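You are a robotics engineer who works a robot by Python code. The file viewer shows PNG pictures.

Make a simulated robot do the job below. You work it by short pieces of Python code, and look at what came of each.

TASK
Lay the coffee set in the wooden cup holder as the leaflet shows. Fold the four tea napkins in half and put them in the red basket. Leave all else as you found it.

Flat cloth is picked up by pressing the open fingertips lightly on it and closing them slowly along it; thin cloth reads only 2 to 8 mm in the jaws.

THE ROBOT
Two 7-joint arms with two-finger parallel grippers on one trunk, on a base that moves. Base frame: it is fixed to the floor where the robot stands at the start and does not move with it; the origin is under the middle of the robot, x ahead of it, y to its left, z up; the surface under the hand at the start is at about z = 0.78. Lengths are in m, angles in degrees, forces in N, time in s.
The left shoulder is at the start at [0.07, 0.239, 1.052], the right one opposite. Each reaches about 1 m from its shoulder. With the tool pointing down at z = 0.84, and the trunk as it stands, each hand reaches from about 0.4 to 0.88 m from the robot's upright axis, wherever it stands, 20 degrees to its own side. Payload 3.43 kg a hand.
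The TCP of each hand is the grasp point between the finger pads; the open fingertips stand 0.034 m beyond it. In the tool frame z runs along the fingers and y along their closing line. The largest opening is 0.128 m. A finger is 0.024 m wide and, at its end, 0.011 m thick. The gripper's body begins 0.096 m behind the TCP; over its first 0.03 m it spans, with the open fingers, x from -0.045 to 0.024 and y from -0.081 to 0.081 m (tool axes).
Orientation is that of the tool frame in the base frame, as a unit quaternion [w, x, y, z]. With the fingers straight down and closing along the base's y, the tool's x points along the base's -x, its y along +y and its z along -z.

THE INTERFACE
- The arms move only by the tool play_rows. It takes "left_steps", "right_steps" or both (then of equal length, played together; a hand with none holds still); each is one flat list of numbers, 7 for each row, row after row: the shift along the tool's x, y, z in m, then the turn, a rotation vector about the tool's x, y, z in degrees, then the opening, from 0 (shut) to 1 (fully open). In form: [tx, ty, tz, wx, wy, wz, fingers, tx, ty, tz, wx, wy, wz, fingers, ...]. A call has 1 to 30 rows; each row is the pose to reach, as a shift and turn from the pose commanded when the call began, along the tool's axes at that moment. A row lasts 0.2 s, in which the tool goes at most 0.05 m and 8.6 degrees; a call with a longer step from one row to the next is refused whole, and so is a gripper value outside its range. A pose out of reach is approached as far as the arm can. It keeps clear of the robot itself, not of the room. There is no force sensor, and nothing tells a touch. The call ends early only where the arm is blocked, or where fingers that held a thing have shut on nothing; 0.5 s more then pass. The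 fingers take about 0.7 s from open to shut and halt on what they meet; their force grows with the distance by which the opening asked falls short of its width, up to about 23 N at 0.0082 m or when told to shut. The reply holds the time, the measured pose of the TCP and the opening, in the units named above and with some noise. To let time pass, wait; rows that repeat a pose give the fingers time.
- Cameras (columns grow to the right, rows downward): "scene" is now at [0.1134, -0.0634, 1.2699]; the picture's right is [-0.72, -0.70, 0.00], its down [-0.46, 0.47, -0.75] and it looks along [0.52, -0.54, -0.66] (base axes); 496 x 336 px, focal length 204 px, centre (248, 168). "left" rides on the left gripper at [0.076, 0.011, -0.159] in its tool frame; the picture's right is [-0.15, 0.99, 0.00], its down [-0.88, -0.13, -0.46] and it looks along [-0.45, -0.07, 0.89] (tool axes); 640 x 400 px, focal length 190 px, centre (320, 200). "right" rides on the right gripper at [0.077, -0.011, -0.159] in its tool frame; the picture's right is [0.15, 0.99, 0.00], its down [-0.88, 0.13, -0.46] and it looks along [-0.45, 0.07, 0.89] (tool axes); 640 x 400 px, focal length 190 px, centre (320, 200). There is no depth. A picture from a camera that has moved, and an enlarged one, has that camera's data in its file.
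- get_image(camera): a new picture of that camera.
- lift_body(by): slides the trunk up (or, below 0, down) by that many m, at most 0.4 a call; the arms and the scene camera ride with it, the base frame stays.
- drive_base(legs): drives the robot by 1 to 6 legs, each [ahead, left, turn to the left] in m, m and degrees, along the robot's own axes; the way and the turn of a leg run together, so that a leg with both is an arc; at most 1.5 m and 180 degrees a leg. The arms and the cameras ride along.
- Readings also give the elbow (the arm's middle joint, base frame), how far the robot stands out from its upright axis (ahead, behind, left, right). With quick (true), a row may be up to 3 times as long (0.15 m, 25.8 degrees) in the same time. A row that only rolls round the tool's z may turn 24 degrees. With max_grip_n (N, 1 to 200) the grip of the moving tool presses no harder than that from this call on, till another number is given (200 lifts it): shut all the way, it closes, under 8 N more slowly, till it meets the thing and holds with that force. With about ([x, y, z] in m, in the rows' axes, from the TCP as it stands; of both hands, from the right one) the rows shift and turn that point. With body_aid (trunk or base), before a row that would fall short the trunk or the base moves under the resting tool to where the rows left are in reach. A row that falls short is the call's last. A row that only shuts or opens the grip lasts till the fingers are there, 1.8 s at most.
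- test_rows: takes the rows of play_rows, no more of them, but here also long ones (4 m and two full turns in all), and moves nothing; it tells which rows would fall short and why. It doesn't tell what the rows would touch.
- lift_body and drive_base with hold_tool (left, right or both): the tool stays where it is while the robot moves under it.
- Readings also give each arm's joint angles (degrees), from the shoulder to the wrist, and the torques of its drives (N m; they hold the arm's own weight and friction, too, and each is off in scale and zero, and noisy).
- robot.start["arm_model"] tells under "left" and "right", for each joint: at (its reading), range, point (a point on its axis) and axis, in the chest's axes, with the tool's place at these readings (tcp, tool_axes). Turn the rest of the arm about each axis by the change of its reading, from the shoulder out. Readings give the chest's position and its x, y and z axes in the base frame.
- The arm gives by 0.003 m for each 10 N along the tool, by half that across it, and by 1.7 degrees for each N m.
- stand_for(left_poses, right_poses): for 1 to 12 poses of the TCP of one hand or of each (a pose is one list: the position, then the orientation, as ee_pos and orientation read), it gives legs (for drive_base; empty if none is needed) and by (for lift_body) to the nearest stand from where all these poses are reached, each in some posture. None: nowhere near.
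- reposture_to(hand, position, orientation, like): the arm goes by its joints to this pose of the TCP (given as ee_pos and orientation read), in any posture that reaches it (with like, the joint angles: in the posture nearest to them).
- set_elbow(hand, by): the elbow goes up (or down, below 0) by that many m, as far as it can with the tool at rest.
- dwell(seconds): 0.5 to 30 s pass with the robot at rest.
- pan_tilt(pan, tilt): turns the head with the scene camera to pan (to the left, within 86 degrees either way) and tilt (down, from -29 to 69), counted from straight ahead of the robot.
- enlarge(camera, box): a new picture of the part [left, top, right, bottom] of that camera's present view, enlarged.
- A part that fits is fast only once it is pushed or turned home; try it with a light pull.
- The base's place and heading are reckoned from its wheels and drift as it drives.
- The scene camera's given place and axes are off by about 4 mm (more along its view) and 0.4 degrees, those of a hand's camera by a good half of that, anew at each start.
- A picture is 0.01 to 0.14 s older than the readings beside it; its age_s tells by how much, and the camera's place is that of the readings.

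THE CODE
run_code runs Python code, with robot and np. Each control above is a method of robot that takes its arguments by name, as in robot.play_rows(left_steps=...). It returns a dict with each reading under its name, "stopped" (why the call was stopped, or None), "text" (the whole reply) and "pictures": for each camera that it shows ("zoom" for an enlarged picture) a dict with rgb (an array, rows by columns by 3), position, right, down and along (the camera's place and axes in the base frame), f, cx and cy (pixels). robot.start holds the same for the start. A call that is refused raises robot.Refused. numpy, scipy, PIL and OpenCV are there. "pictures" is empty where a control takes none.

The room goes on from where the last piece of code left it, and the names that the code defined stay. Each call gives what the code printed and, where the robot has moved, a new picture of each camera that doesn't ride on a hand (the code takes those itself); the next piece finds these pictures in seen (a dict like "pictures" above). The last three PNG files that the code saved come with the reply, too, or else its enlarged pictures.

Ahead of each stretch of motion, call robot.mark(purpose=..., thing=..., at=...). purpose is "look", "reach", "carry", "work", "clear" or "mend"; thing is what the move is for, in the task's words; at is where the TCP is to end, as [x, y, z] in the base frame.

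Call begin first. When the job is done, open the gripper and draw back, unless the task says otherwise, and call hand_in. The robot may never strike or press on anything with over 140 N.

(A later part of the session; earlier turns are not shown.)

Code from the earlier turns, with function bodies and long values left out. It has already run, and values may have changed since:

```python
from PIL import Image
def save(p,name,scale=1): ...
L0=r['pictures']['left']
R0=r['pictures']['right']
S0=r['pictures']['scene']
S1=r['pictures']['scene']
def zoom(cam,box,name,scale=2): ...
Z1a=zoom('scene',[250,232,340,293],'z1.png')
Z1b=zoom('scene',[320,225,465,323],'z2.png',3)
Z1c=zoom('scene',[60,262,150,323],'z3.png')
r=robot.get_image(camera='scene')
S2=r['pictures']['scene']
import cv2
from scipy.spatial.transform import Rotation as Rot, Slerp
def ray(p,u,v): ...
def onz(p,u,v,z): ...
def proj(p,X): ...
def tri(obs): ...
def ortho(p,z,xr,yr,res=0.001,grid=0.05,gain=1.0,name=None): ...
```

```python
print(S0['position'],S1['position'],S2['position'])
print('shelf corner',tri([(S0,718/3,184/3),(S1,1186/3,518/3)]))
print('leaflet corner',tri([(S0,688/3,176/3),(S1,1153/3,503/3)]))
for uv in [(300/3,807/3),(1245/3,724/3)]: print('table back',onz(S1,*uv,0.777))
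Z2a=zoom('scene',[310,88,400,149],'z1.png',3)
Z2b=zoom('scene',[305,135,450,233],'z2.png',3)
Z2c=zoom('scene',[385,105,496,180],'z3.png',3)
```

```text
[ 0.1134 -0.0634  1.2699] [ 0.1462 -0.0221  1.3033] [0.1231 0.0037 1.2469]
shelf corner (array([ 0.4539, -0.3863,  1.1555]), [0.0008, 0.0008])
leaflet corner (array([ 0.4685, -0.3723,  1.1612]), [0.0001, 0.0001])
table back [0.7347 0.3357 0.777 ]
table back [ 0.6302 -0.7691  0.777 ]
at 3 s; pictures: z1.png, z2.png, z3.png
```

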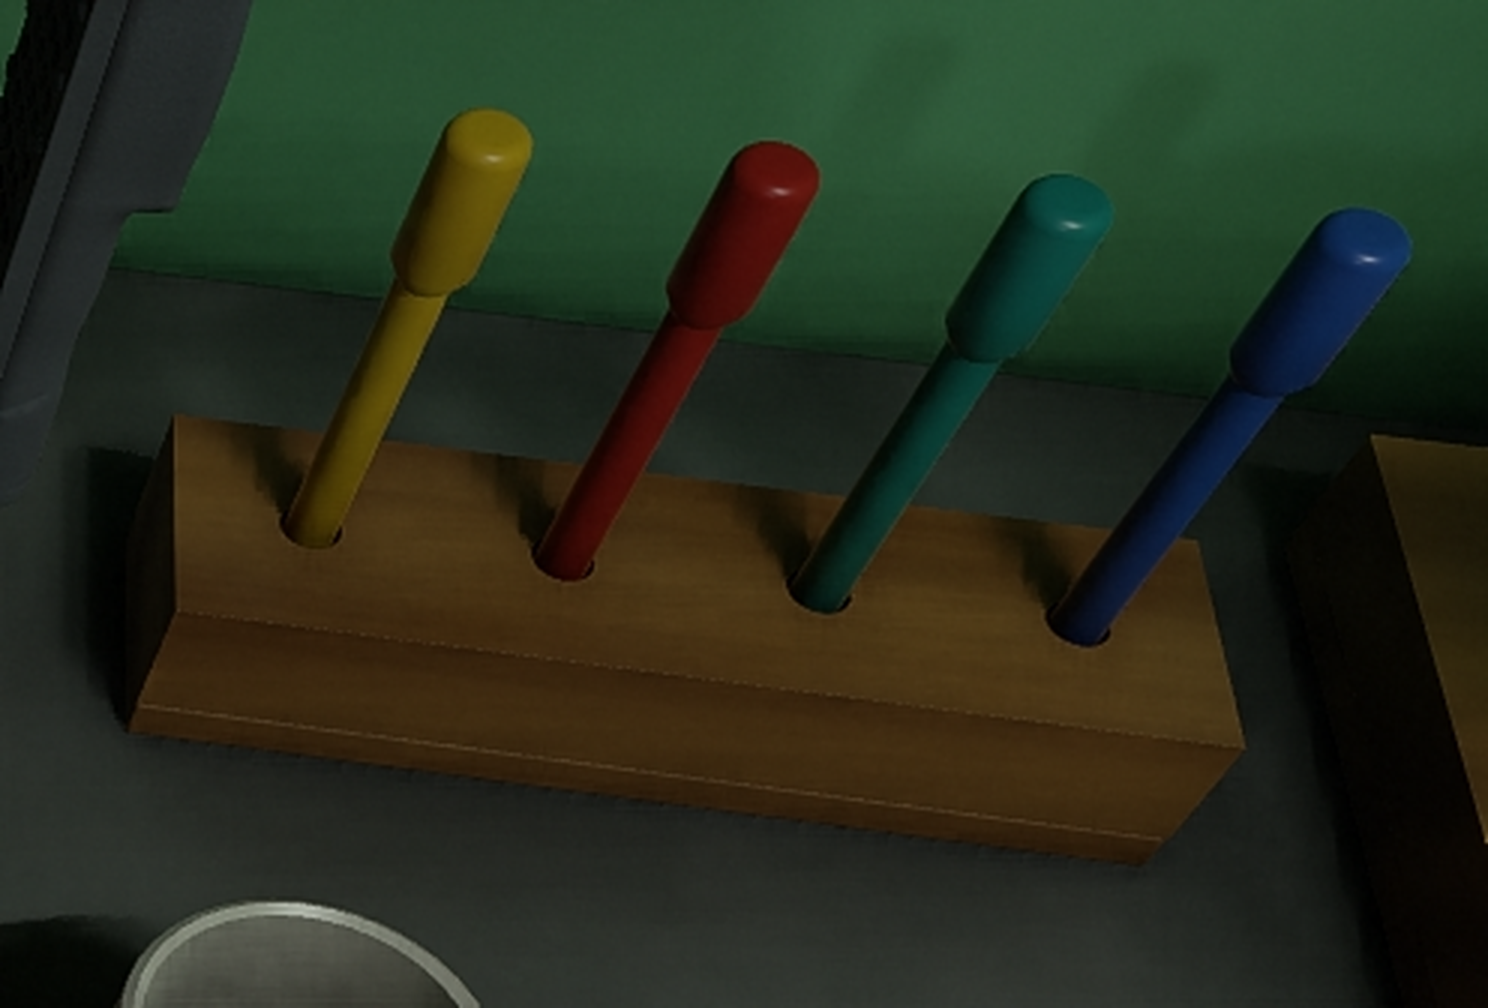

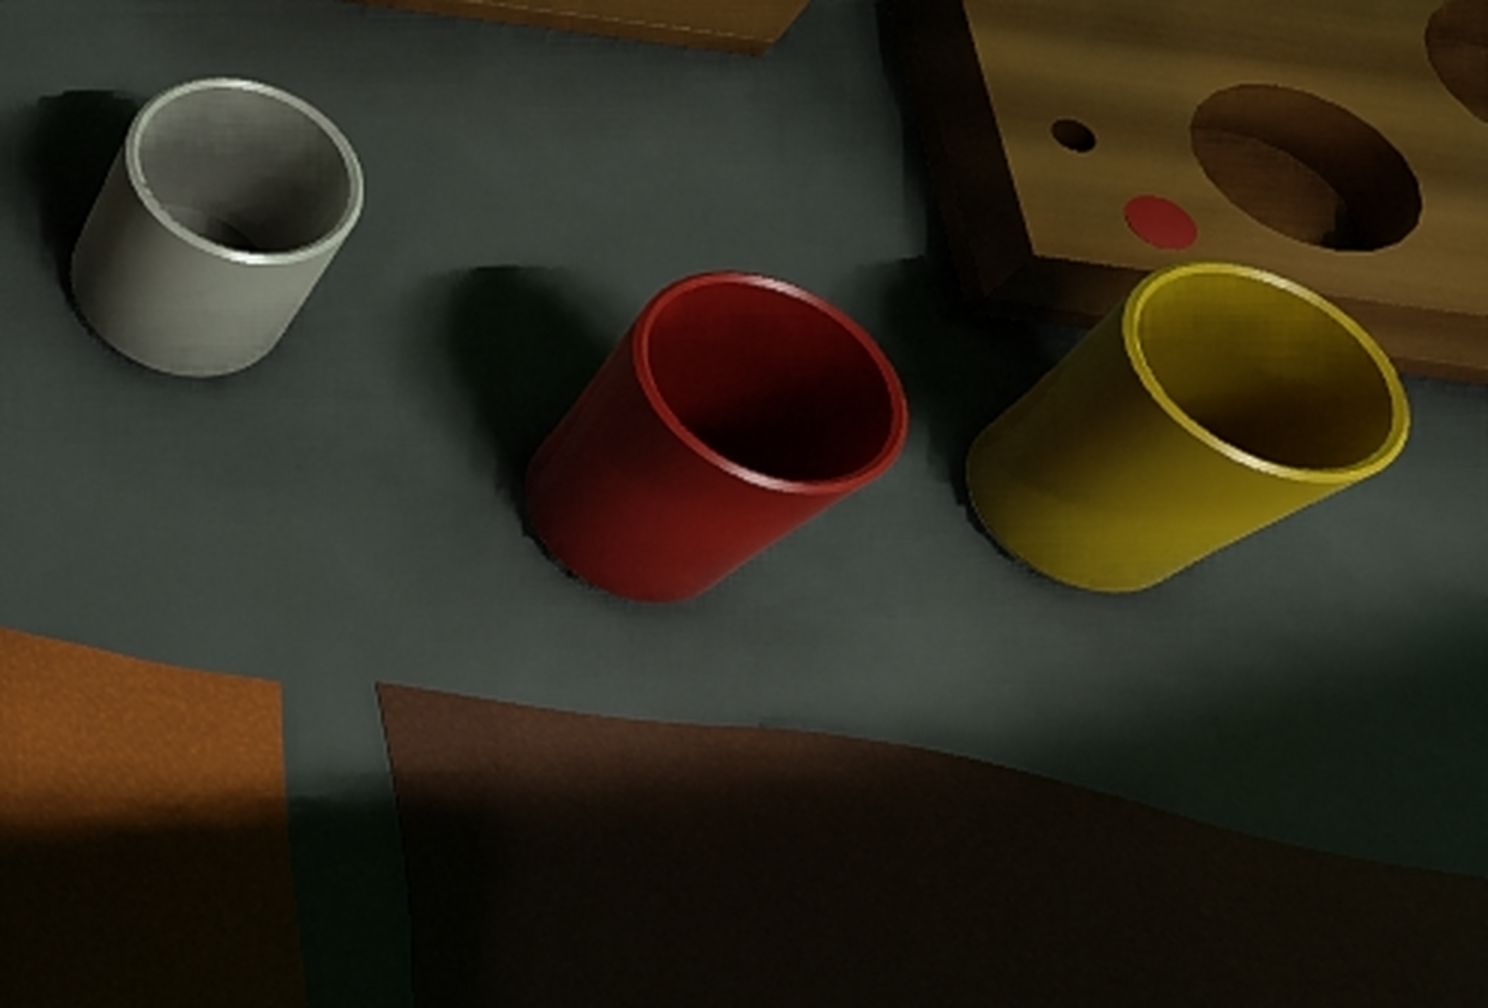

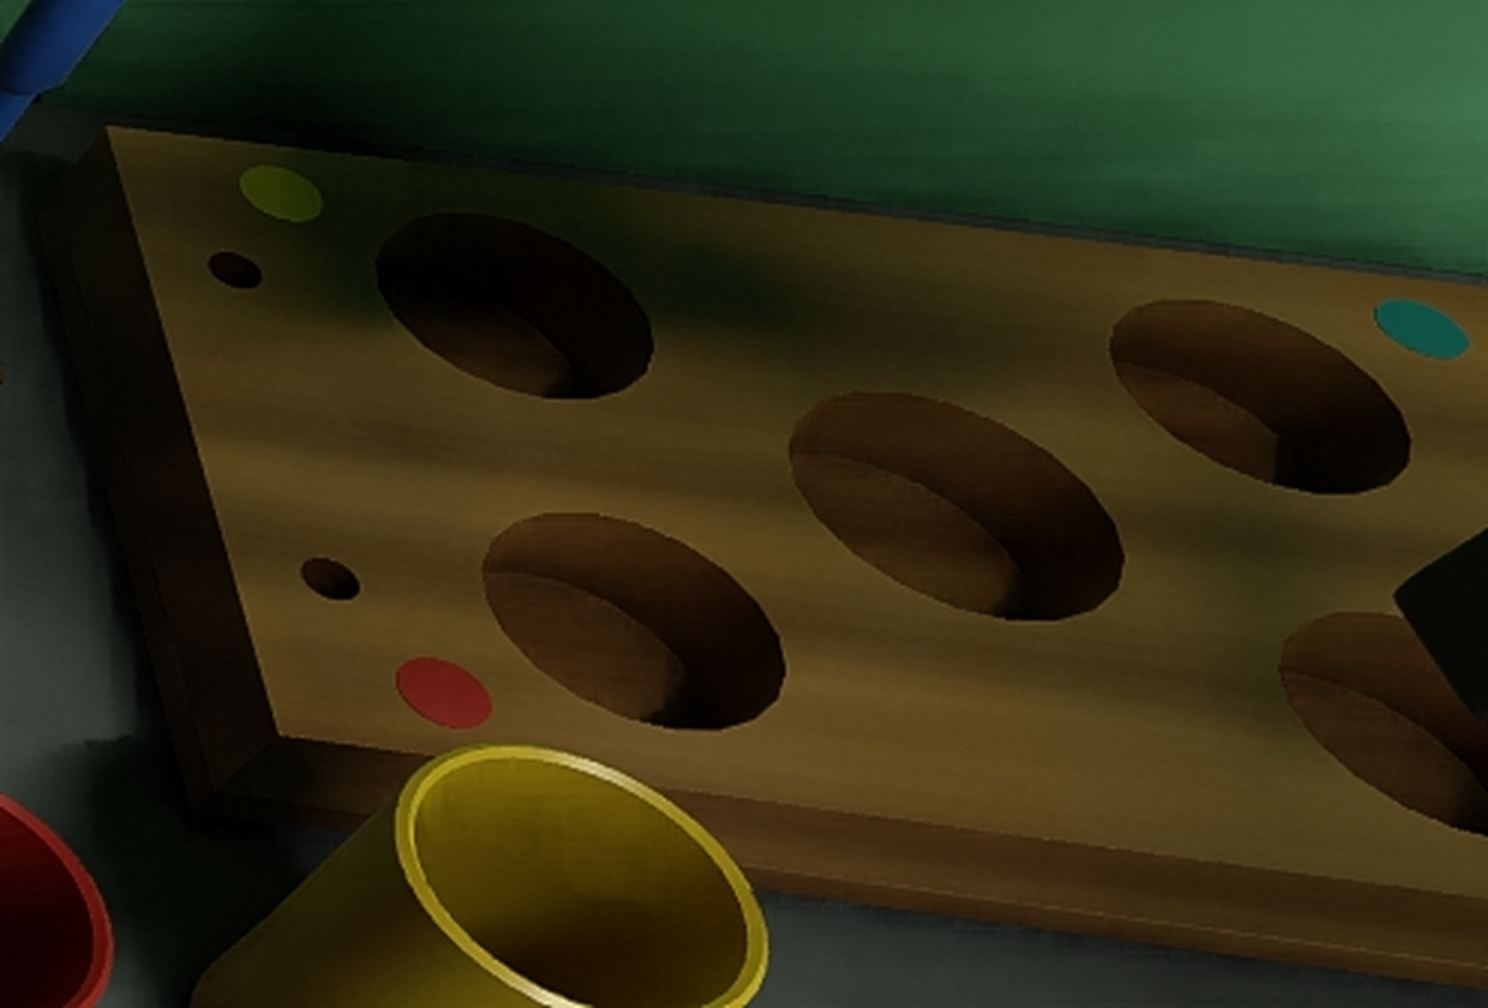

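```python
ZRa=zoom('right',[170,90,330,190],'z1.png',2)
ZRb=zoom('right',[230,150,390,250],'z2.png',2)
ZRc=zoom('right',[350,140,510,240],'z3.png',2)
print({k:v for k,v in ZRc.items() if k!='rgb'},ZRc['rgb'].shape)
```

```text
{'position': array([ 0.3101, -0.5051,  1.1383]), 'right': array([-0.1448,  0.9894, -0.0002]), 'down': array([0.8814, 0.1292, 0.4543]), 'along': array([ 0.4495,  0.0656, -0.8909]), 'f': 758.0, 'cx': -120.0, 'cy': 240.0, 'age_s': 0.072} (400, 640, 3)
at 3 s; pictures: z1.png, z2.png, z3.png
```

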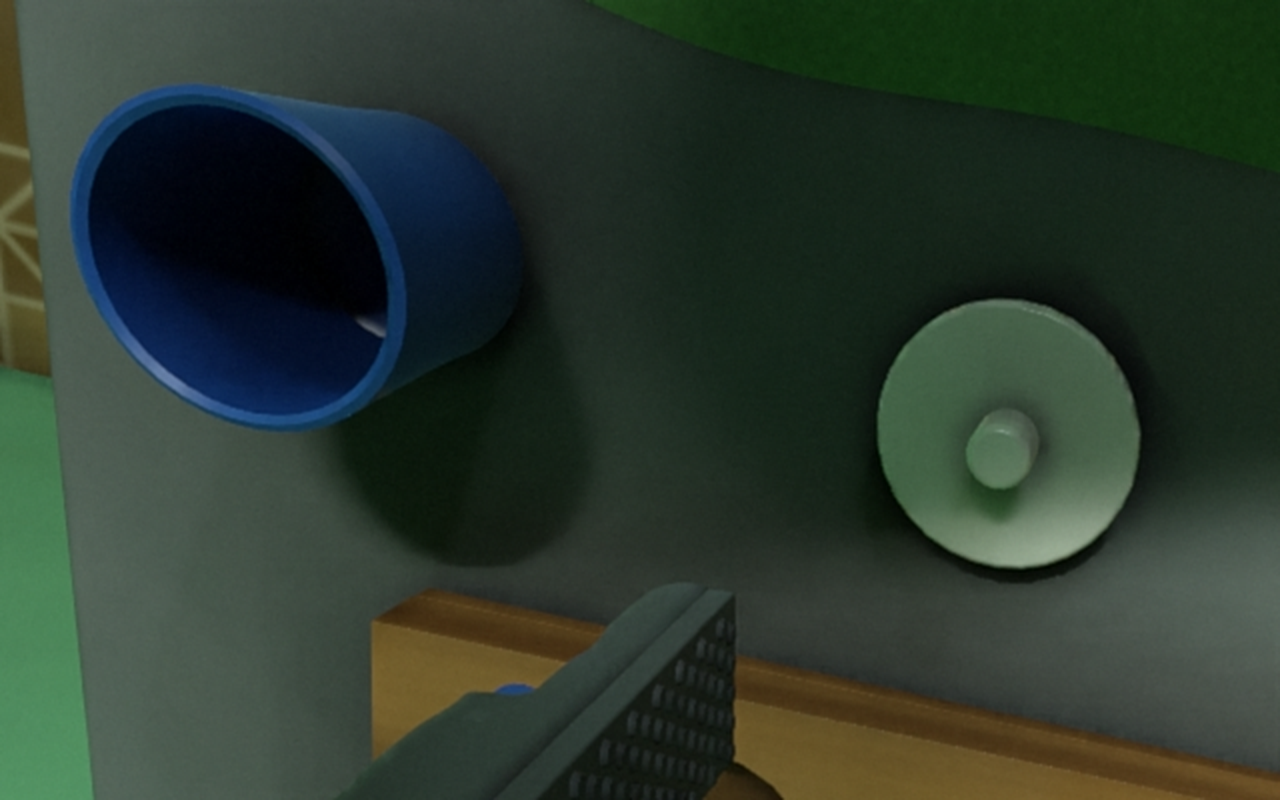

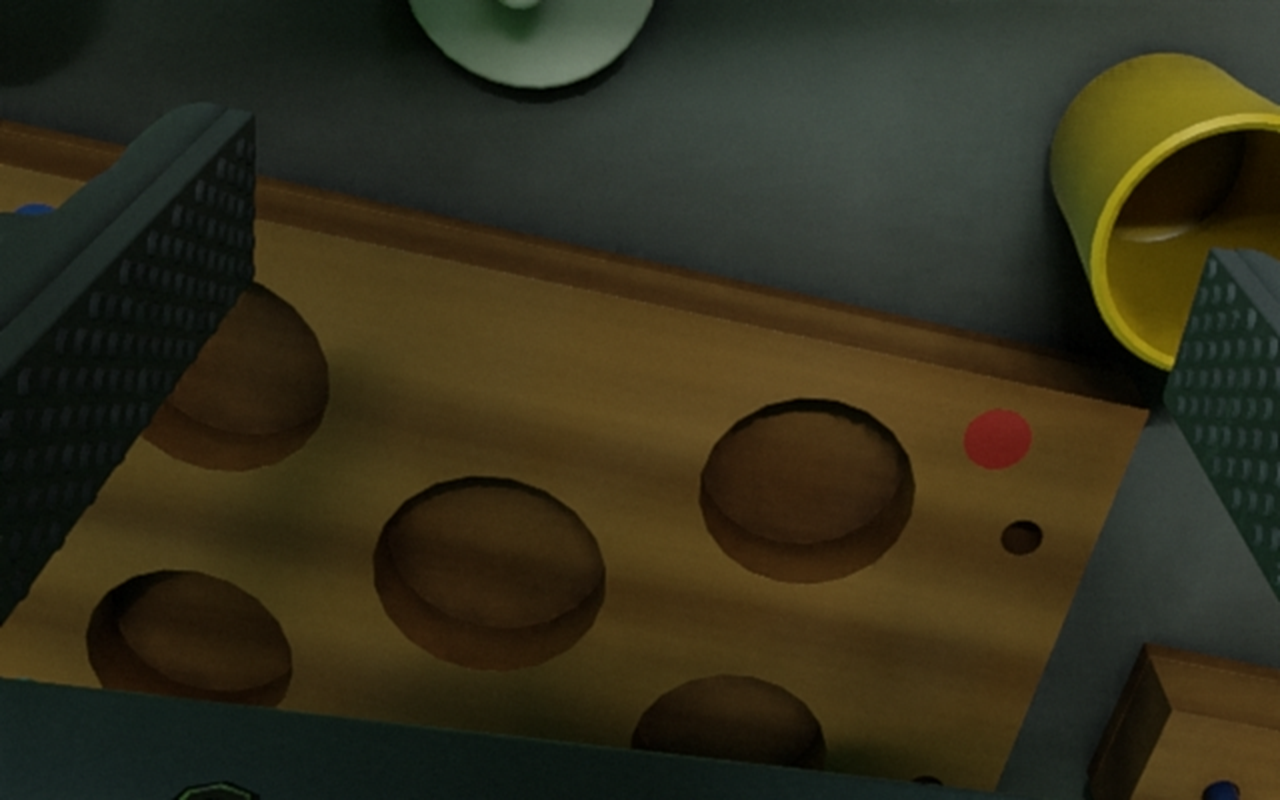

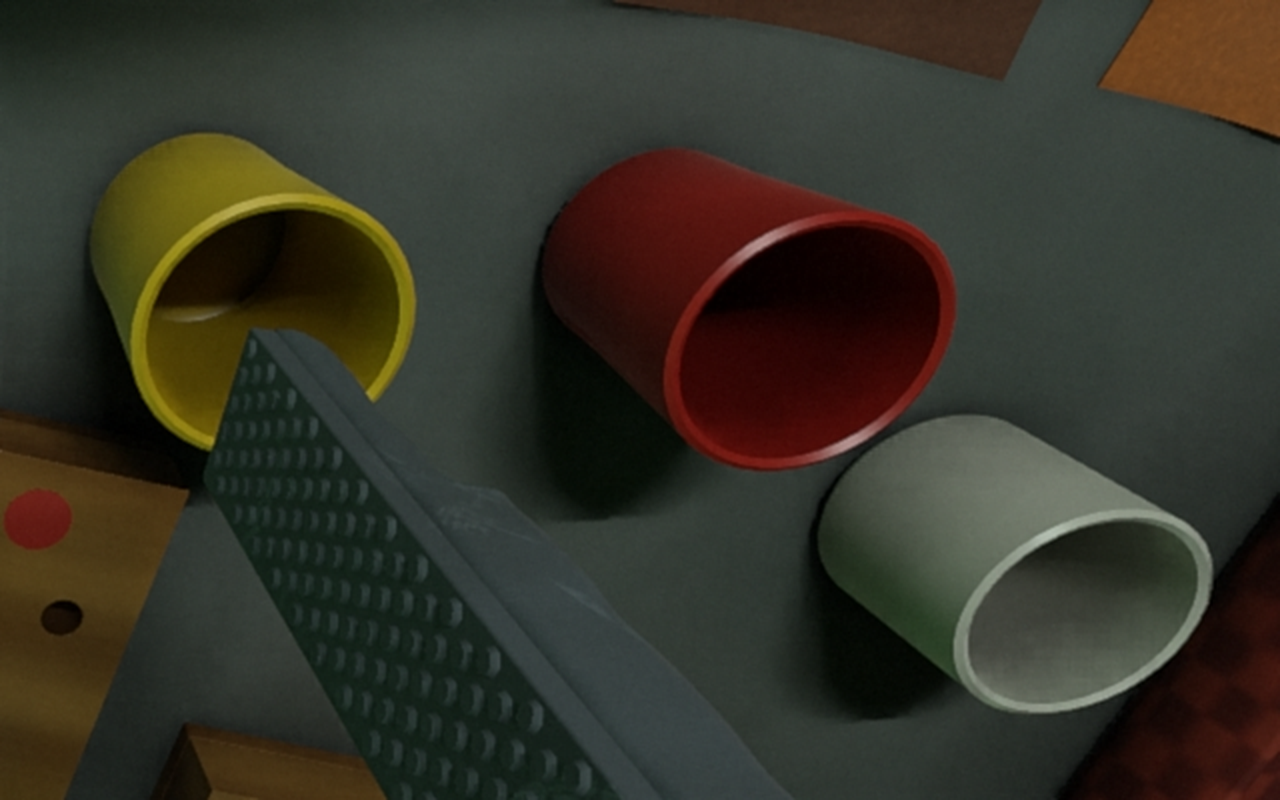

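```python
ZLa=zoom('left',[0,165,176,275],'z1.png',2)
ZLb=zoom('left',[70,100,270,225],'z2.png',2)
ZLc=zoom('left',[430,170,530,233],'z3.png',2)
```

```text
at 3 s; pictures: z1.png, z2.png, z3.png
```

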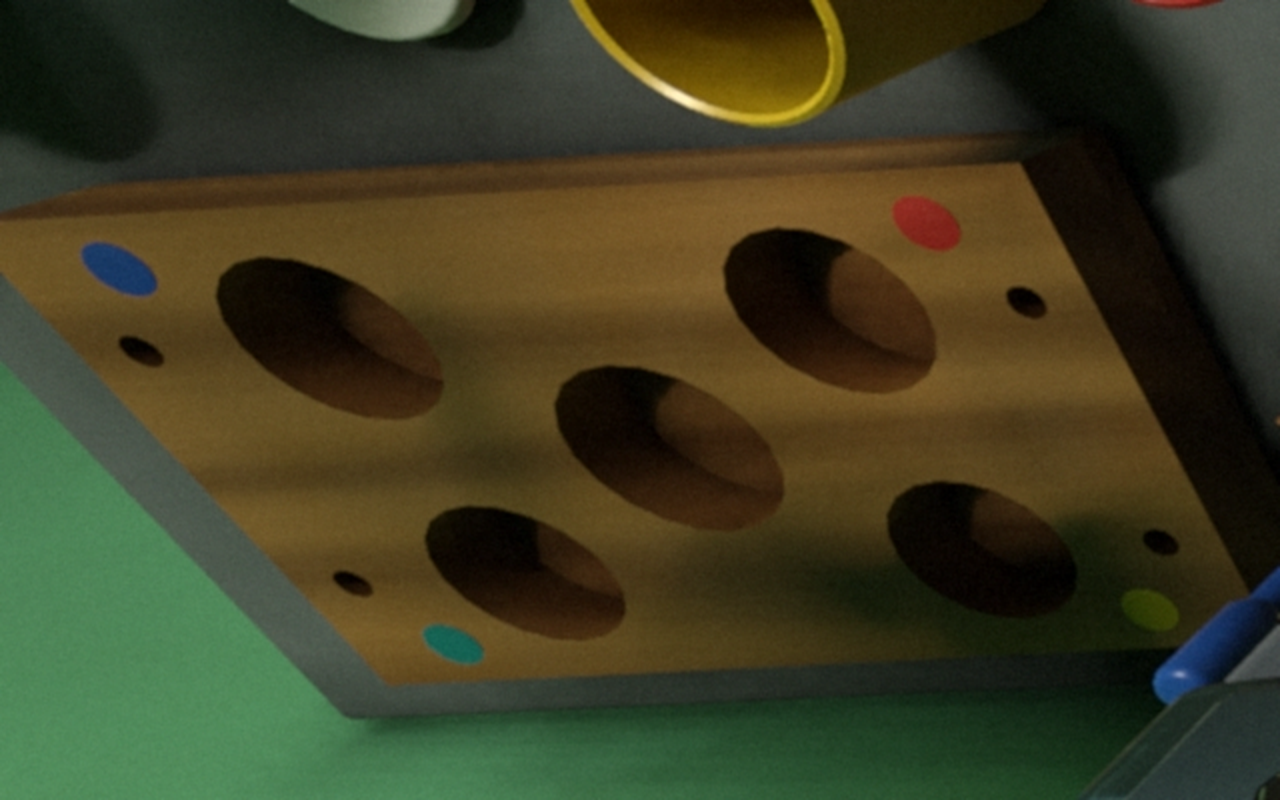

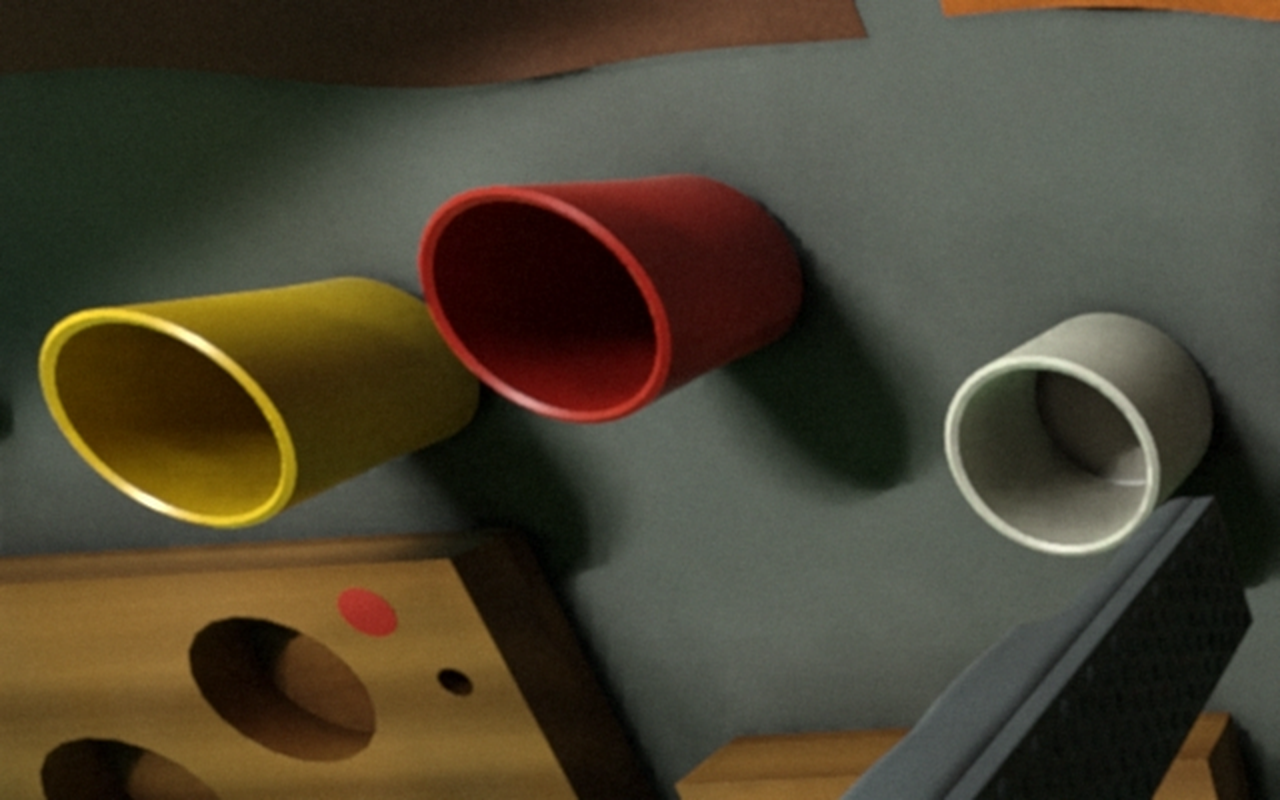

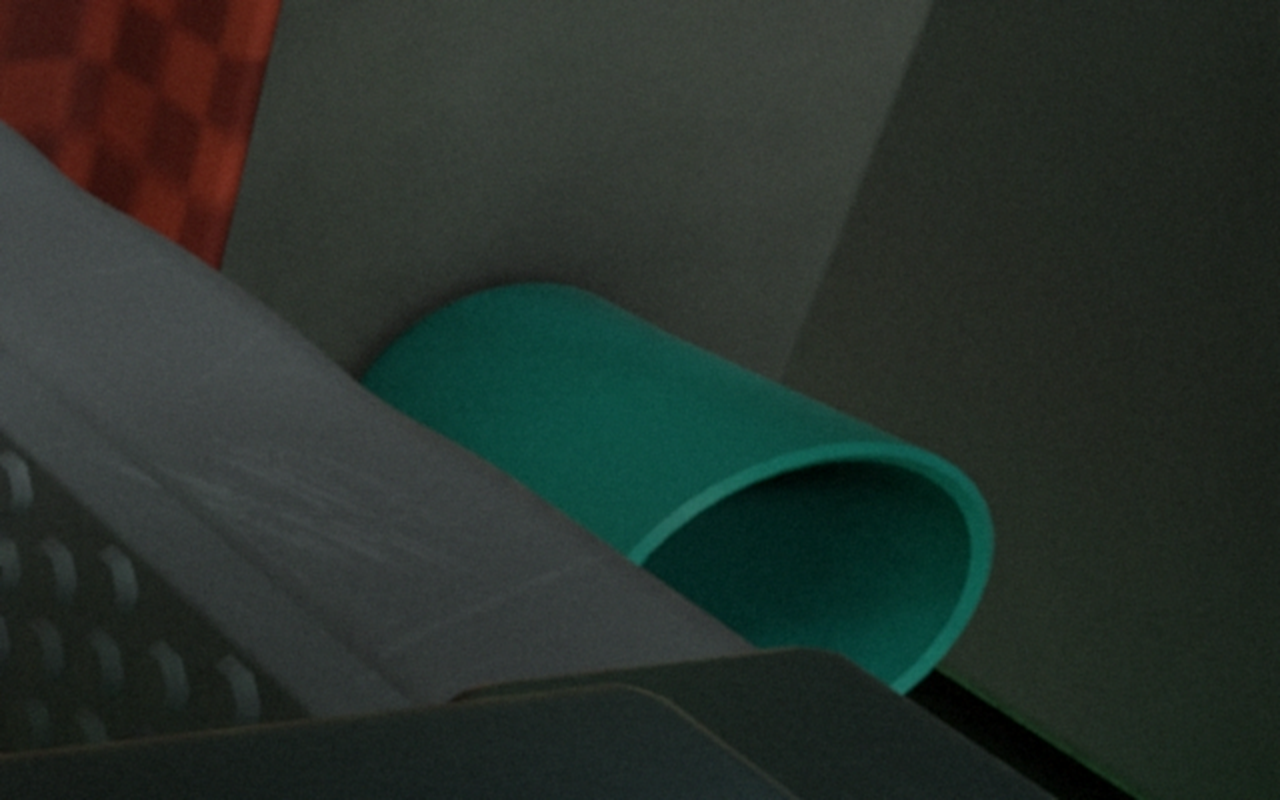

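```python
from scipy.optimize import least_squares
V={}  # name -> (pic, cam, posegroup, stand)
def addview(n,p,cam,grp,stand=0): V[n]=(p,cam,grp,stand)
for n,p,c,g in [('S0',S0,'scene','s0'),('S1',S1,'scene','s1'),('Z1a',Z1a,'scene','s1'),('Z1b',Z1b,'scene','s1'),('Z1c',Z1c,'scene','s1'),('S2',S2,'scene','s2'),('Z2a',Z2a,'scene','s2'),('Z2b',Z2b,'scene','s2'),('Z2c',Z2c,'scene','s2'),
  ('R0',R0,'right','r0'),('ZRa',ZRa,'right','r0'),('ZRb',ZRb,'right','r0'),('ZRc',ZRc,'right','r0'),('L0',L0,'left','l0'),('ZLa',ZLa,'left','l0'),('ZLb',ZLb,'left','l0'),('ZLc',ZLc,'left','l0')]: addview(n,p,c,g)
OBS=[]
def ob(view,s,d):
    for k,(u,v) in d.items(): OBS.append((view,k,u/s,v/s,1.5/s))
ob('Z1b',3,dict(ydot=(182,297),yh=(181,363),rh=(350,603),rdot=(463,683),tdot=(833,236),th=(940,288),bh=(1201,506),bdot=(1246,588),FL=(381,755),BL=(60,270),BR=(884,196),FR=(1414,627)))
ob('Z2c',3,dict(ydot=(281,193),yh=(235,270),rh=(330,579),rdot=(443,692),tdot=(1421,329),FL=(279,735),BL=(106,127)))
ob('ZRb',2,dict(rdot=(998,439),rh=(1021,537),FL=(1149,410),kFR=(1171,711)))
ob('ZRa',2,dict(FR=(372,622)))
ob('ZLa',2,dict(bdot=(119,269),bh=(141,351),th=(352,583),tdot=(453,644),rdot=(927,223),rh=(1026,302),yh=(1161,542),ydot=(1150,610),FL=(1022,162),BR=(388,686)))
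ob('ZLb',2,dict(brFL=(869,38),orFR=(945,17),kFR=(675,790),kFL=(1210,757)))
ob('ZRc',2,dict(brFL=(1004,80),orFR=(1098,87)))
ob('Z2b',3,dict(orFR=(280,682),brFL=(376,681)))
ob('Z2a',3,dict(kFL=(177,612),kFR=(1244,748)))
ob('S0',3,dict(rdot=(731,523),bdot=(867,444),ydot=(659,466),yh=(661,481),rh=(705,516),brFL=(670,741),orFR=(650,763),brFR=(868,598),grFL=(881,582),grFR=(1008,490),shelf=(718,184),leafBR=(688,176),brk=(563,256)))
ob('S1',3,dict(shelf=(1186,518),leafBR=(1153,503)))
ob('S2',3,dict(orFL=(700,553),brFR=(1355,662),grFL=(1388,664),beFL=(405,505),beFR=(672,551),brk=(1355,35)))
ob('L0',2,dict(orFL=(721,191),brFR=(132,222),grFL=(108,231),beFL=(1046,172),beFR=(748,185)))
ob('R0',2,dict(orFL=(1190,362),brFR=(700,227),grFL=(672,222),grFR=(369,140),beFR=(1210,365)))
# finger tip corners in tool frame as the right camera sees them
def pose_of(r,h):
    q=r[h+'_orientation']; return np.array(r[h+'_ee_pos']),Rot.from_quat([q[1],q[2],q[3],q[0]])
rr=robot.get_image(camera='right'); print(rr.keys())
pR,RR=pose_of(robot.start,'right')
for u,v,y in [(1211,249,.064),(1165,400,.064),(254,114,-.064),(255,280,-.064)]:
    o,d=ray(ZRb,u/2,v/2); o=RR.inv().apply(o-pR); d=RR.inv().apply(d)
    print(o+d*(0.034-o[2])/d[2])
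def corr(p,e):
    M=np.stack([p['right'],p['down'],p['along']],1); U,_,Vt=np.linalg.svd(M); M=U@Vt
    q=dict(p); q['position']=np.array(p['position'])+M@e[:3]
    M2=M@Rot.from_rotvec(e[3:6]).as_matrix()
    q['right'],q['down'],q['along']=M2.T; return q
HOLD=['ydot','yh','rh','rdot','tdot','th','bh','bdot','FL','BL','BR','FR']
TAB=['brFL','orFR','brFR','grFL','grFR','orFL','beFL','beFR']
def BA():
    names=sorted({o[1] for o in OBS}); cams=['scene','left','right']; grps=sorted({V[o[0]][2] for o in OBS})
    X0=np.array([tri([(V[o[0]][0],o[2],o[3]) for o in OBS if o[1]==n])[0] for n in names])
    n=len(names)
    def unpack(x): return x[:18].reshape(3,6),x[18:18+6*len(grps)].reshape(-1,6),x[18+6*len(grps):-2].reshape(-1,3),x[-2:]
    def res(x):
        E,G,X,zz=unpack(x); out=[]
        cv={k:corr(v[0],E[cams.index(v[1])]+G[grps.index(v[2])]) for k,v in V.items() if v[2] in grps}
        for vw,k,u,v,s in OBS: out+=list((proj(cv[vw],X[names.index(k)])-[u,v])/s)
        out+=list(E[0]/np.array([.003,.003,.005,.005,.005,.005]))
        for i in (1,2): out+=list(E[i]/np.array([.0017,.0017,.003,.003,.003,.003]))
        out+=list((G/np.array([.0005]*3+[.0012]*3)).ravel())
        out+=[(X[names.index(k)][2]-zz[0])/.0002 for k in HOLD]+[(X[names.index(k)][2]-zz[1])/.0007 for k in TAB]
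        return np.array(out)
    x0=np.r_[np.zeros(18+6*len(grps)),X0.ravel(),0.807,0.777]
    s=least_squares(res,x0,x_scale=0.001,loss='soft_l1',f_scale=2)
    E,G,X,zz=unpack(s.x)
    print('rms',np.sqrt(np.mean(s.fun[:2*len(OBS)]**2)),'z',zz); print(E)
    return dict(zip(cams,E)),dict(zip(grps,G)),dict(zip(names,X))
E,G,PT=BA()
for k,v in PT.items(): print(k,v)
```

```text
dict_keys(['stopped', 'text', 'taken', 'pictures'])
[0.0112 0.0645 0.034 ]
[-0.012   0.0648  0.034 ]
[ 0.0111 -0.064   0.034 ]
[-0.0124 -0.0637  0.034 ]
rms 0.5138492138257167 z [0.8089 0.7799]
[[-0.0039 -0.003  -0.0011  0.0031  0.0001 -0.0039]
 [-0.0023  0.0007  0.0024  0.0003  0.003  -0.    ]
 [ 0.0002 -0.0008 -0.0015  0.0006  0.0021 -0.0009]]
BL [ 0.6318 -0.3895  0.8088]
BR [ 0.6066 -0.6883  0.8088]
FL [ 0.4625 -0.3751  0.8088]
FR [ 0.4377 -0.6737  0.8088]
bdot [ 0.4563 -0.642   0.8089]
beFL [0.3903 0.3399 0.7798]
beFR [0.3646 0.0909 0.7798]
bh [ 0.4807 -0.6588  0.8089]
brFL [ 0.3427 -0.2039  0.7796]
brFR [ 0.3154 -0.4515  0.7802]
brk [ 0.6849 -0.3843  1.0546]
grFL [ 0.3169 -0.4769  0.7802]
grFR [ 0.293  -0.7227  0.7798]
kFL [ 0.5651 -0.165   0.8108]
kFR [ 0.5501 -0.3448  0.8105]
leafBR [ 0.4725 -0.3708  1.1655]
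orFL [0.3651 0.0674 0.78  ]
orFR [ 0.3407 -0.1811  0.7794]
rdot [ 0.4756 -0.4103  0.8089]
rh [ 0.5027 -0.3977  0.8088]
shelf [ 0.4578 -0.3845  1.1599]
tdot [ 0.5937 -0.6536  0.8089]
th [ 0.5664 -0.666   0.8089]
ydot [ 0.6134 -0.4222  0.8089]
yh [ 0.5885 -0.4047  0.8089]
at 3 s; pictures: none, as the robot has not moved
```

```python
def cv_(n):
    p,c,g,st=V[n]; return corr(p,E[c]+G.get(g,np.zeros(6)))
TH=np.linspace(0,2*np.pi,240)
def circ(c): return np.stack([c[0]+c[3]*np.cos(TH),c[1]+c[3]*np.sin(TH),np.full_like(TH,c[2])],1)
def fitc(obs,c0,fix={}):
    def res(c):
        out=[]
        for vw,s,d in obs:
            uv=proj(cv_(vw) if isinstance(vw,str) else vw,circ(c))*s
            bb=dict(L=uv[:,0].min(),R=uv[:,0].max(),T=uv[:,1].min(),B=uv[:,1].max())
            out+=[bb[k]-v for k,v in d.items()]
        out+=[(c[i]-v)*1e5 for i,v in fix.items()]
        return out
    s=least_squares(res,c0,x_scale=.001); return s.x,round(float(np.sqrt(np.mean(s.fun**2))),2)
def bb(L=None,R=None,T=None,B=None): return {k:v for k,v in dict(L=L,R=R,T=T,B=B).items() if v is not None}
C={}
for k,o,c0,f in [
 ('bowl',[('Z2b',3,bb(125,364,78,264)),('ZRc',2,bb(953,1212,508,713)),('ZLb',2,bb(945,1160,355,555))],[.445,-.168,.84,.027],{}),
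 ('red',[('Z2b',3,bb(633,908,271,494)),('ZRc',2,bb(664,956,209,470)),('ZLb',2,bb(419,670,186,422))],[.39,-.27,.85,.027],{}),
 ('yellow',[('Z2b',3,bb(1121,1410,262,482)),('ZRc',2,bb(130,416,193)),('ZLb',2,bb(39,297,308,527))],[.4,-.38,.85,.027],{}),
 ('bowl_b',[('Z2b',3,bb(L=71,B=377)),('ZRc',2,bb(L=818,T=415)),('ZLb',2,bb(R=1212,T=312))],[.445,-.168,.78,.027],{}),
 ('red_b',[('Z2b',3,bb(L=526,B=602)),('ZRc',2,bb(L=543,T=149)),('ZLb',2,bb(R=803,T=175))],[.39,-.27,.78,.027],{}),
 ('yellow_b',[('Z2b',3,bb(L=967,B=592)),('ZRc',2,bb(L=90,T=132)),('ZLb',2,bb(R=479,T=277))],[.39,-.38,.78,.027],{}),
 ('hy',[('Z2c',3,bb(376,654,212,399)),('ZRb',2,bb(632,826,675)),('ZLa',2,bb(888,1077,482,617)),('Z1b',3,bb(258,451,283,414))],[.58,-.45,.81,.026],{}),
 ('hr',[('Z2c',3,bb(483,786,513,730)),('ZRb',2,bb(699,915,398,583)),('ZLa',2,bb(724,937,228,393)),('Z1b',3,bb(430,660,500,669))],[.5,-.45,.81,.026],{}),
 ('hc',[('Z2c',3,bb(789,1125,392,621)),('ZRb',2,bb(373,606,476,670)),('ZLa',2,bb(555,784,366,530)),('Z1b',3,bb(554,794,354,516))],[.53,-.53,.81,.026],{}),
 ('ht',[('Z2c',3,bb(1109,1411,299,494)),('ZRb',2,bb(87,292,570)),('ZLa',2,bb(426,626,507,639)),('Z1b',3,bb(681,885,244,368))],[.57,-.61,.81,.026],{}),
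 ('hb',[('ZRb',2,bb(R=329,B=470)),('ZLa',2,bb(217,444,258,419)),('Z1b',3,bb(L=904,R=1149,B=609))],[.49,-.61,.81,.026],{}),
 ('teal',[('Z1c',2,bb(180,491,154,376)),('ZLc',2,bb(R=994,T=442))],[.6,.28,.85,.027],{}),
 ('rh',[('Z2c',3,bb(301,360,558,600)),('ZRb',2,bb(1001,1042,520,555)),('ZLa',2,bb(1006,1046,287,318))],[.5,-.4,.81,.005],{}),
 ]:
    C[k],e=fitc(o,c0,f); print(k,C[k],e)
zc=C['red'][2]
for k,o,c0,f in [('blue',[('ZRa',2,bb(71,406,84,431))],[.36,-.67,.85,.027],{2:zc}),('teal',[('Z1c',2,bb(180,491,154,376)),('ZLc',2,bb(R=994,T=442))],[.6,.28,.85,.027],{2:zc}),
  ('lid',[('ZRa',2,bb(878,1140,298,568)),('Z1b',3,bb(L=1050,T=879)),('ZLa',2,bb(B=41))],[.38,-.54,.79,.03],{}),
  ('knob',[('ZRa',2,bb(966,1032,424,489)),('Z1b',3,bb(1194,1278,920,978))],[.38,-.54,.81,.007],{})]:
    C[k],e=fitc(o,c0,f); print(k,C[k],e)
p=cv_('Z2a')
SP={}
for k,h,t in [('y',(311,528),(488,143)),('r',(563,561),(775,176)),('t',(820,593),(1068,208)),('b',(1079,625),(1365,243))]:
    H=onz(p,h[0]/3,h[1]/3,0.8105); o,d=ray(p,t[0]/3,t[1]/3); s=((H-o)[:2]@d[:2])/(d[:2]@d[:2]); SP[k]=H; print(k,H,o+s*d)
# shelf, leaflet, cabinet
p=cv_('S1')
for uv in [(490,568),(1184,535),(680,535)]: print('shelf',onz(p,uv[0]/3,uv[1]/3,1.16),onz(p,uv[0]/3,uv[1]/3,1.145))
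n=np.array([np.cos(np.radians(-5.4)),np.sin(np.radians(-5.4)),0])
def onplane(p,u,v,P0,n):
    o,d=ray(p,u,v); return o+d*((P0-o)@n)/(d@n)
for uv in [(490,568),(1184,535),(680,535),(680,561)]: print('shelf front',onplane(p,uv[0]/3,uv[1]/3,PT['shelf'],n))
for vw,s,uv in [('L0',2,(1010,455)),('L0',2,(1280,625)),('S2',3,(370,150)),('S2',3,(470,340)),('S1',3,(0,415)),('S1',3,(60,570))]:
    print('cab',onplane(cv_(vw),uv[0]/s,uv[1]/s,PT['brk'],n))
print(onz(cv_('S2'),205/3,750/3,0.0),onz(cv_('S2'),205/3,750/3,0.1))
```

```text
bowl [ 0.4517 -0.1674  0.8346  0.0286] 0.75
red [ 0.3931 -0.2723  0.8467  0.029 ] 0.66
yellow [ 0.4061 -0.3835  0.8469  0.0291] 0.86
bowl_b [ 0.4517 -0.1677  0.7839  0.029 ] 0.56
red_b [ 0.3933 -0.2722  0.7822  0.0246] 0.57
yellow_b [ 0.4059 -0.3837  0.7823  0.0247] 0.56
hy [ 0.5835 -0.4614  0.8091  0.0271] 0.93
hr [ 0.4979 -0.4544  0.8089  0.0272] 0.92
hc [ 0.5345 -0.5317  0.809   0.0302] 0.86
ht [ 0.5712 -0.609   0.809   0.0271] 1.0
hb [ 0.4856 -0.6019  0.8088  0.0271] 0.73
teal [0.6077 0.2918 0.8473 0.029 ] 0.98
rh [ 0.5028 -0.3976  0.8089  0.0053] 0.59
blue [ 0.3588 -0.6712  0.8467  0.0289] 0.16
teal [0.6082 0.2922 0.8467 0.0291] 0.99
lid [ 0.3807 -0.5375  0.7887  0.0297] 0.53
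knob [ 0.3811 -0.5376  0.8072  0.007 ] 1.38
y [ 0.5885 -0.1914  0.8105] [ 0.5885 -0.1915  0.8943]
r [ 0.5843 -0.2352  0.8105] [ 0.5843 -0.2352  0.8945]
t [ 0.5804 -0.2794  0.8105] [ 0.5805 -0.2793  0.8947]
b [ 0.5767 -0.3233  0.8105] [ 0.5766 -0.3234  0.8945]
shelf [0.4696 0.0541 1.16  ] [0.5027 0.0615 1.145 ]
shelf [ 0.4327 -0.3568  1.16  ] [ 0.462  -0.3914  1.145 ]
shelf [ 0.495  -0.0519  1.16  ] [ 0.5306 -0.0554  1.145 ]
shelf front [0.4999 0.0609 1.1463]
shelf front [ 0.4576 -0.3863  1.1472]
shelf front [ 0.4893 -0.0514  1.1624]
shelf front [ 0.4893 -0.0508  1.1451]
cab [0.7673 0.4882 0.6952]
cab [0.7686 0.5016 0.9496]
cab [0.766  0.4743 0.8891]
cab [0.7654 0.468  0.6175]
cab [0.7667 0.4813 1.2006]
cab [0.767  0.4848 1.0585]
[0.2563 1.0601 0.    ] [0.2458 0.9759 0.1   ]
at 3 s; pictures: none, as the robot has not moved
```

```python
R_DOWN=Rot.from_matrix(np.array([[-1,0,0],[0,1,0],[0,0,-1.]]))
def ori(tilt=0,yaw=0,roll=0):
    # fingers lean forward by tilt, towards heading yaw; roll about the tool's z
    return Rot.from_euler('z',yaw,degrees=True)*Rot.from_euler('y',-tilt,degrees=True)*R_DOWN*Rot.from_euler('z',roll,degrees=True)
def wxyz(R): q=R.as_quat(); return [q[3],q[0],q[1],q[2]]
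def P7(p,R): return [float(a) for a in list(p)+wxyz(R)]
print(ori(40).as_matrix())
CMD={h:pose_of(robot.start,h) for h in ('left','right')}
def relrow(h,p,R,g):
    p0,R0_=CMD[h]; return [float(a) for a in list(R0_.inv().apply(np.array(p)-p0))+list(np.degrees((R0_.inv()*R).as_rotvec()))+[g]]
r=robot.test_rows(right_steps=relrow('right',[.45,-.167,.9],ori(30),.6)+relrow('right',[.45,-.167,.83],ori(30),.6)); print(r)
r=robot.test_rows(left_steps=relrow('left',[.45,.2,.95],ori(30),.6)+relrow('left',[.608,.292,.84],ori(30),.6)); print(r)
rp=[P7([.452,-.167,.83],ori(30)),P7([.393,-.272,.84],ori(30)),P7([.359,-.671,.84],ori(30,-20)),P7([.381,-.537,.82],ori(20)),P7([.571,-.609,.86],ori(30,0)),P7([.588,-.191,.9],ori(50)),P7([.588,-.405,.93],ori(50)),P7([.566,-.666,.93],ori(50))]
lp=[P7([.608,.292,.84],ori(35,10)),P7([.571,-.609,.86],ori(35,-40))]
print(robot.stand_for(right_poses=rp)); print(robot.stand_for(left_poses=lp)); print(robot.stand_for(left_poses=lp,right_poses=rp))
```

```text
[[-0.766   0.      0.6428]
 [ 0.      1.      0.    ]
 [-0.6428  0.     -0.766 ]]
{'stopped': None, 'text': 'right hand would fall short: row 1, 2 (row 1: joint 4 at its end (1 is at the shoulder); short by 0.147 m and 14.0 degrees; the last pose is in reach with the trunk moved by 0.15 m; with body_aid the robot looks for a place from which the rows are in reach)', 'right hand would fall short': 'row 1, 2 (row 1: joint 4 at its end (1 is at the shoulder); short by 0.147 m and 14.0 degrees; the last pose is in reach with the trunk moved by 0.15 m; with body_aid the robot looks for a place from which the rows are in reach)', 'pictures': {}}
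{'stopped': None, 'text': 'left hand would fall short: row 1, 2 (row 1: joint 4 at its end (1 is at the shoulder); short by 0.034 m and 5.0 degrees; another posture of the arm reaches the last pose; with body_aid the robot looks for a place from which the rows are in reach)', 'left hand would fall short': 'row 1, 2 (row 1: joint 4 at its end (1 is at the shoulder); short by 0.034 m and 5.0 degrees; another posture of the arm reaches the last pose; with body_aid the robot looks for a place from which the rows are in reach)', 'pictures': {}}
{'stopped': None, 'text': 'legs: []\nby: 0.3', 'legs': [], 'by': 0.3, 'pictures': {}}
{'stopped': None, 'text': 'legs: [[0.0, -0.3, 0.0]]\nby: 0.0', 'legs': [[0.0, -0.3, 0.0]], 'by': 0.0, 'pictures': {}}
{'stopped': None, 'text': 'legs: [[-0.075, -0.3, 0.0], [0.0, 0.0, -15.0]]\nby: 0.1', 'legs': [[-0.075, -0.3, 0.0], [0.0, 0.0, -15.0]], 'by': 0.1, 'pictures': {}}
at 3 s; pictures: scene
```

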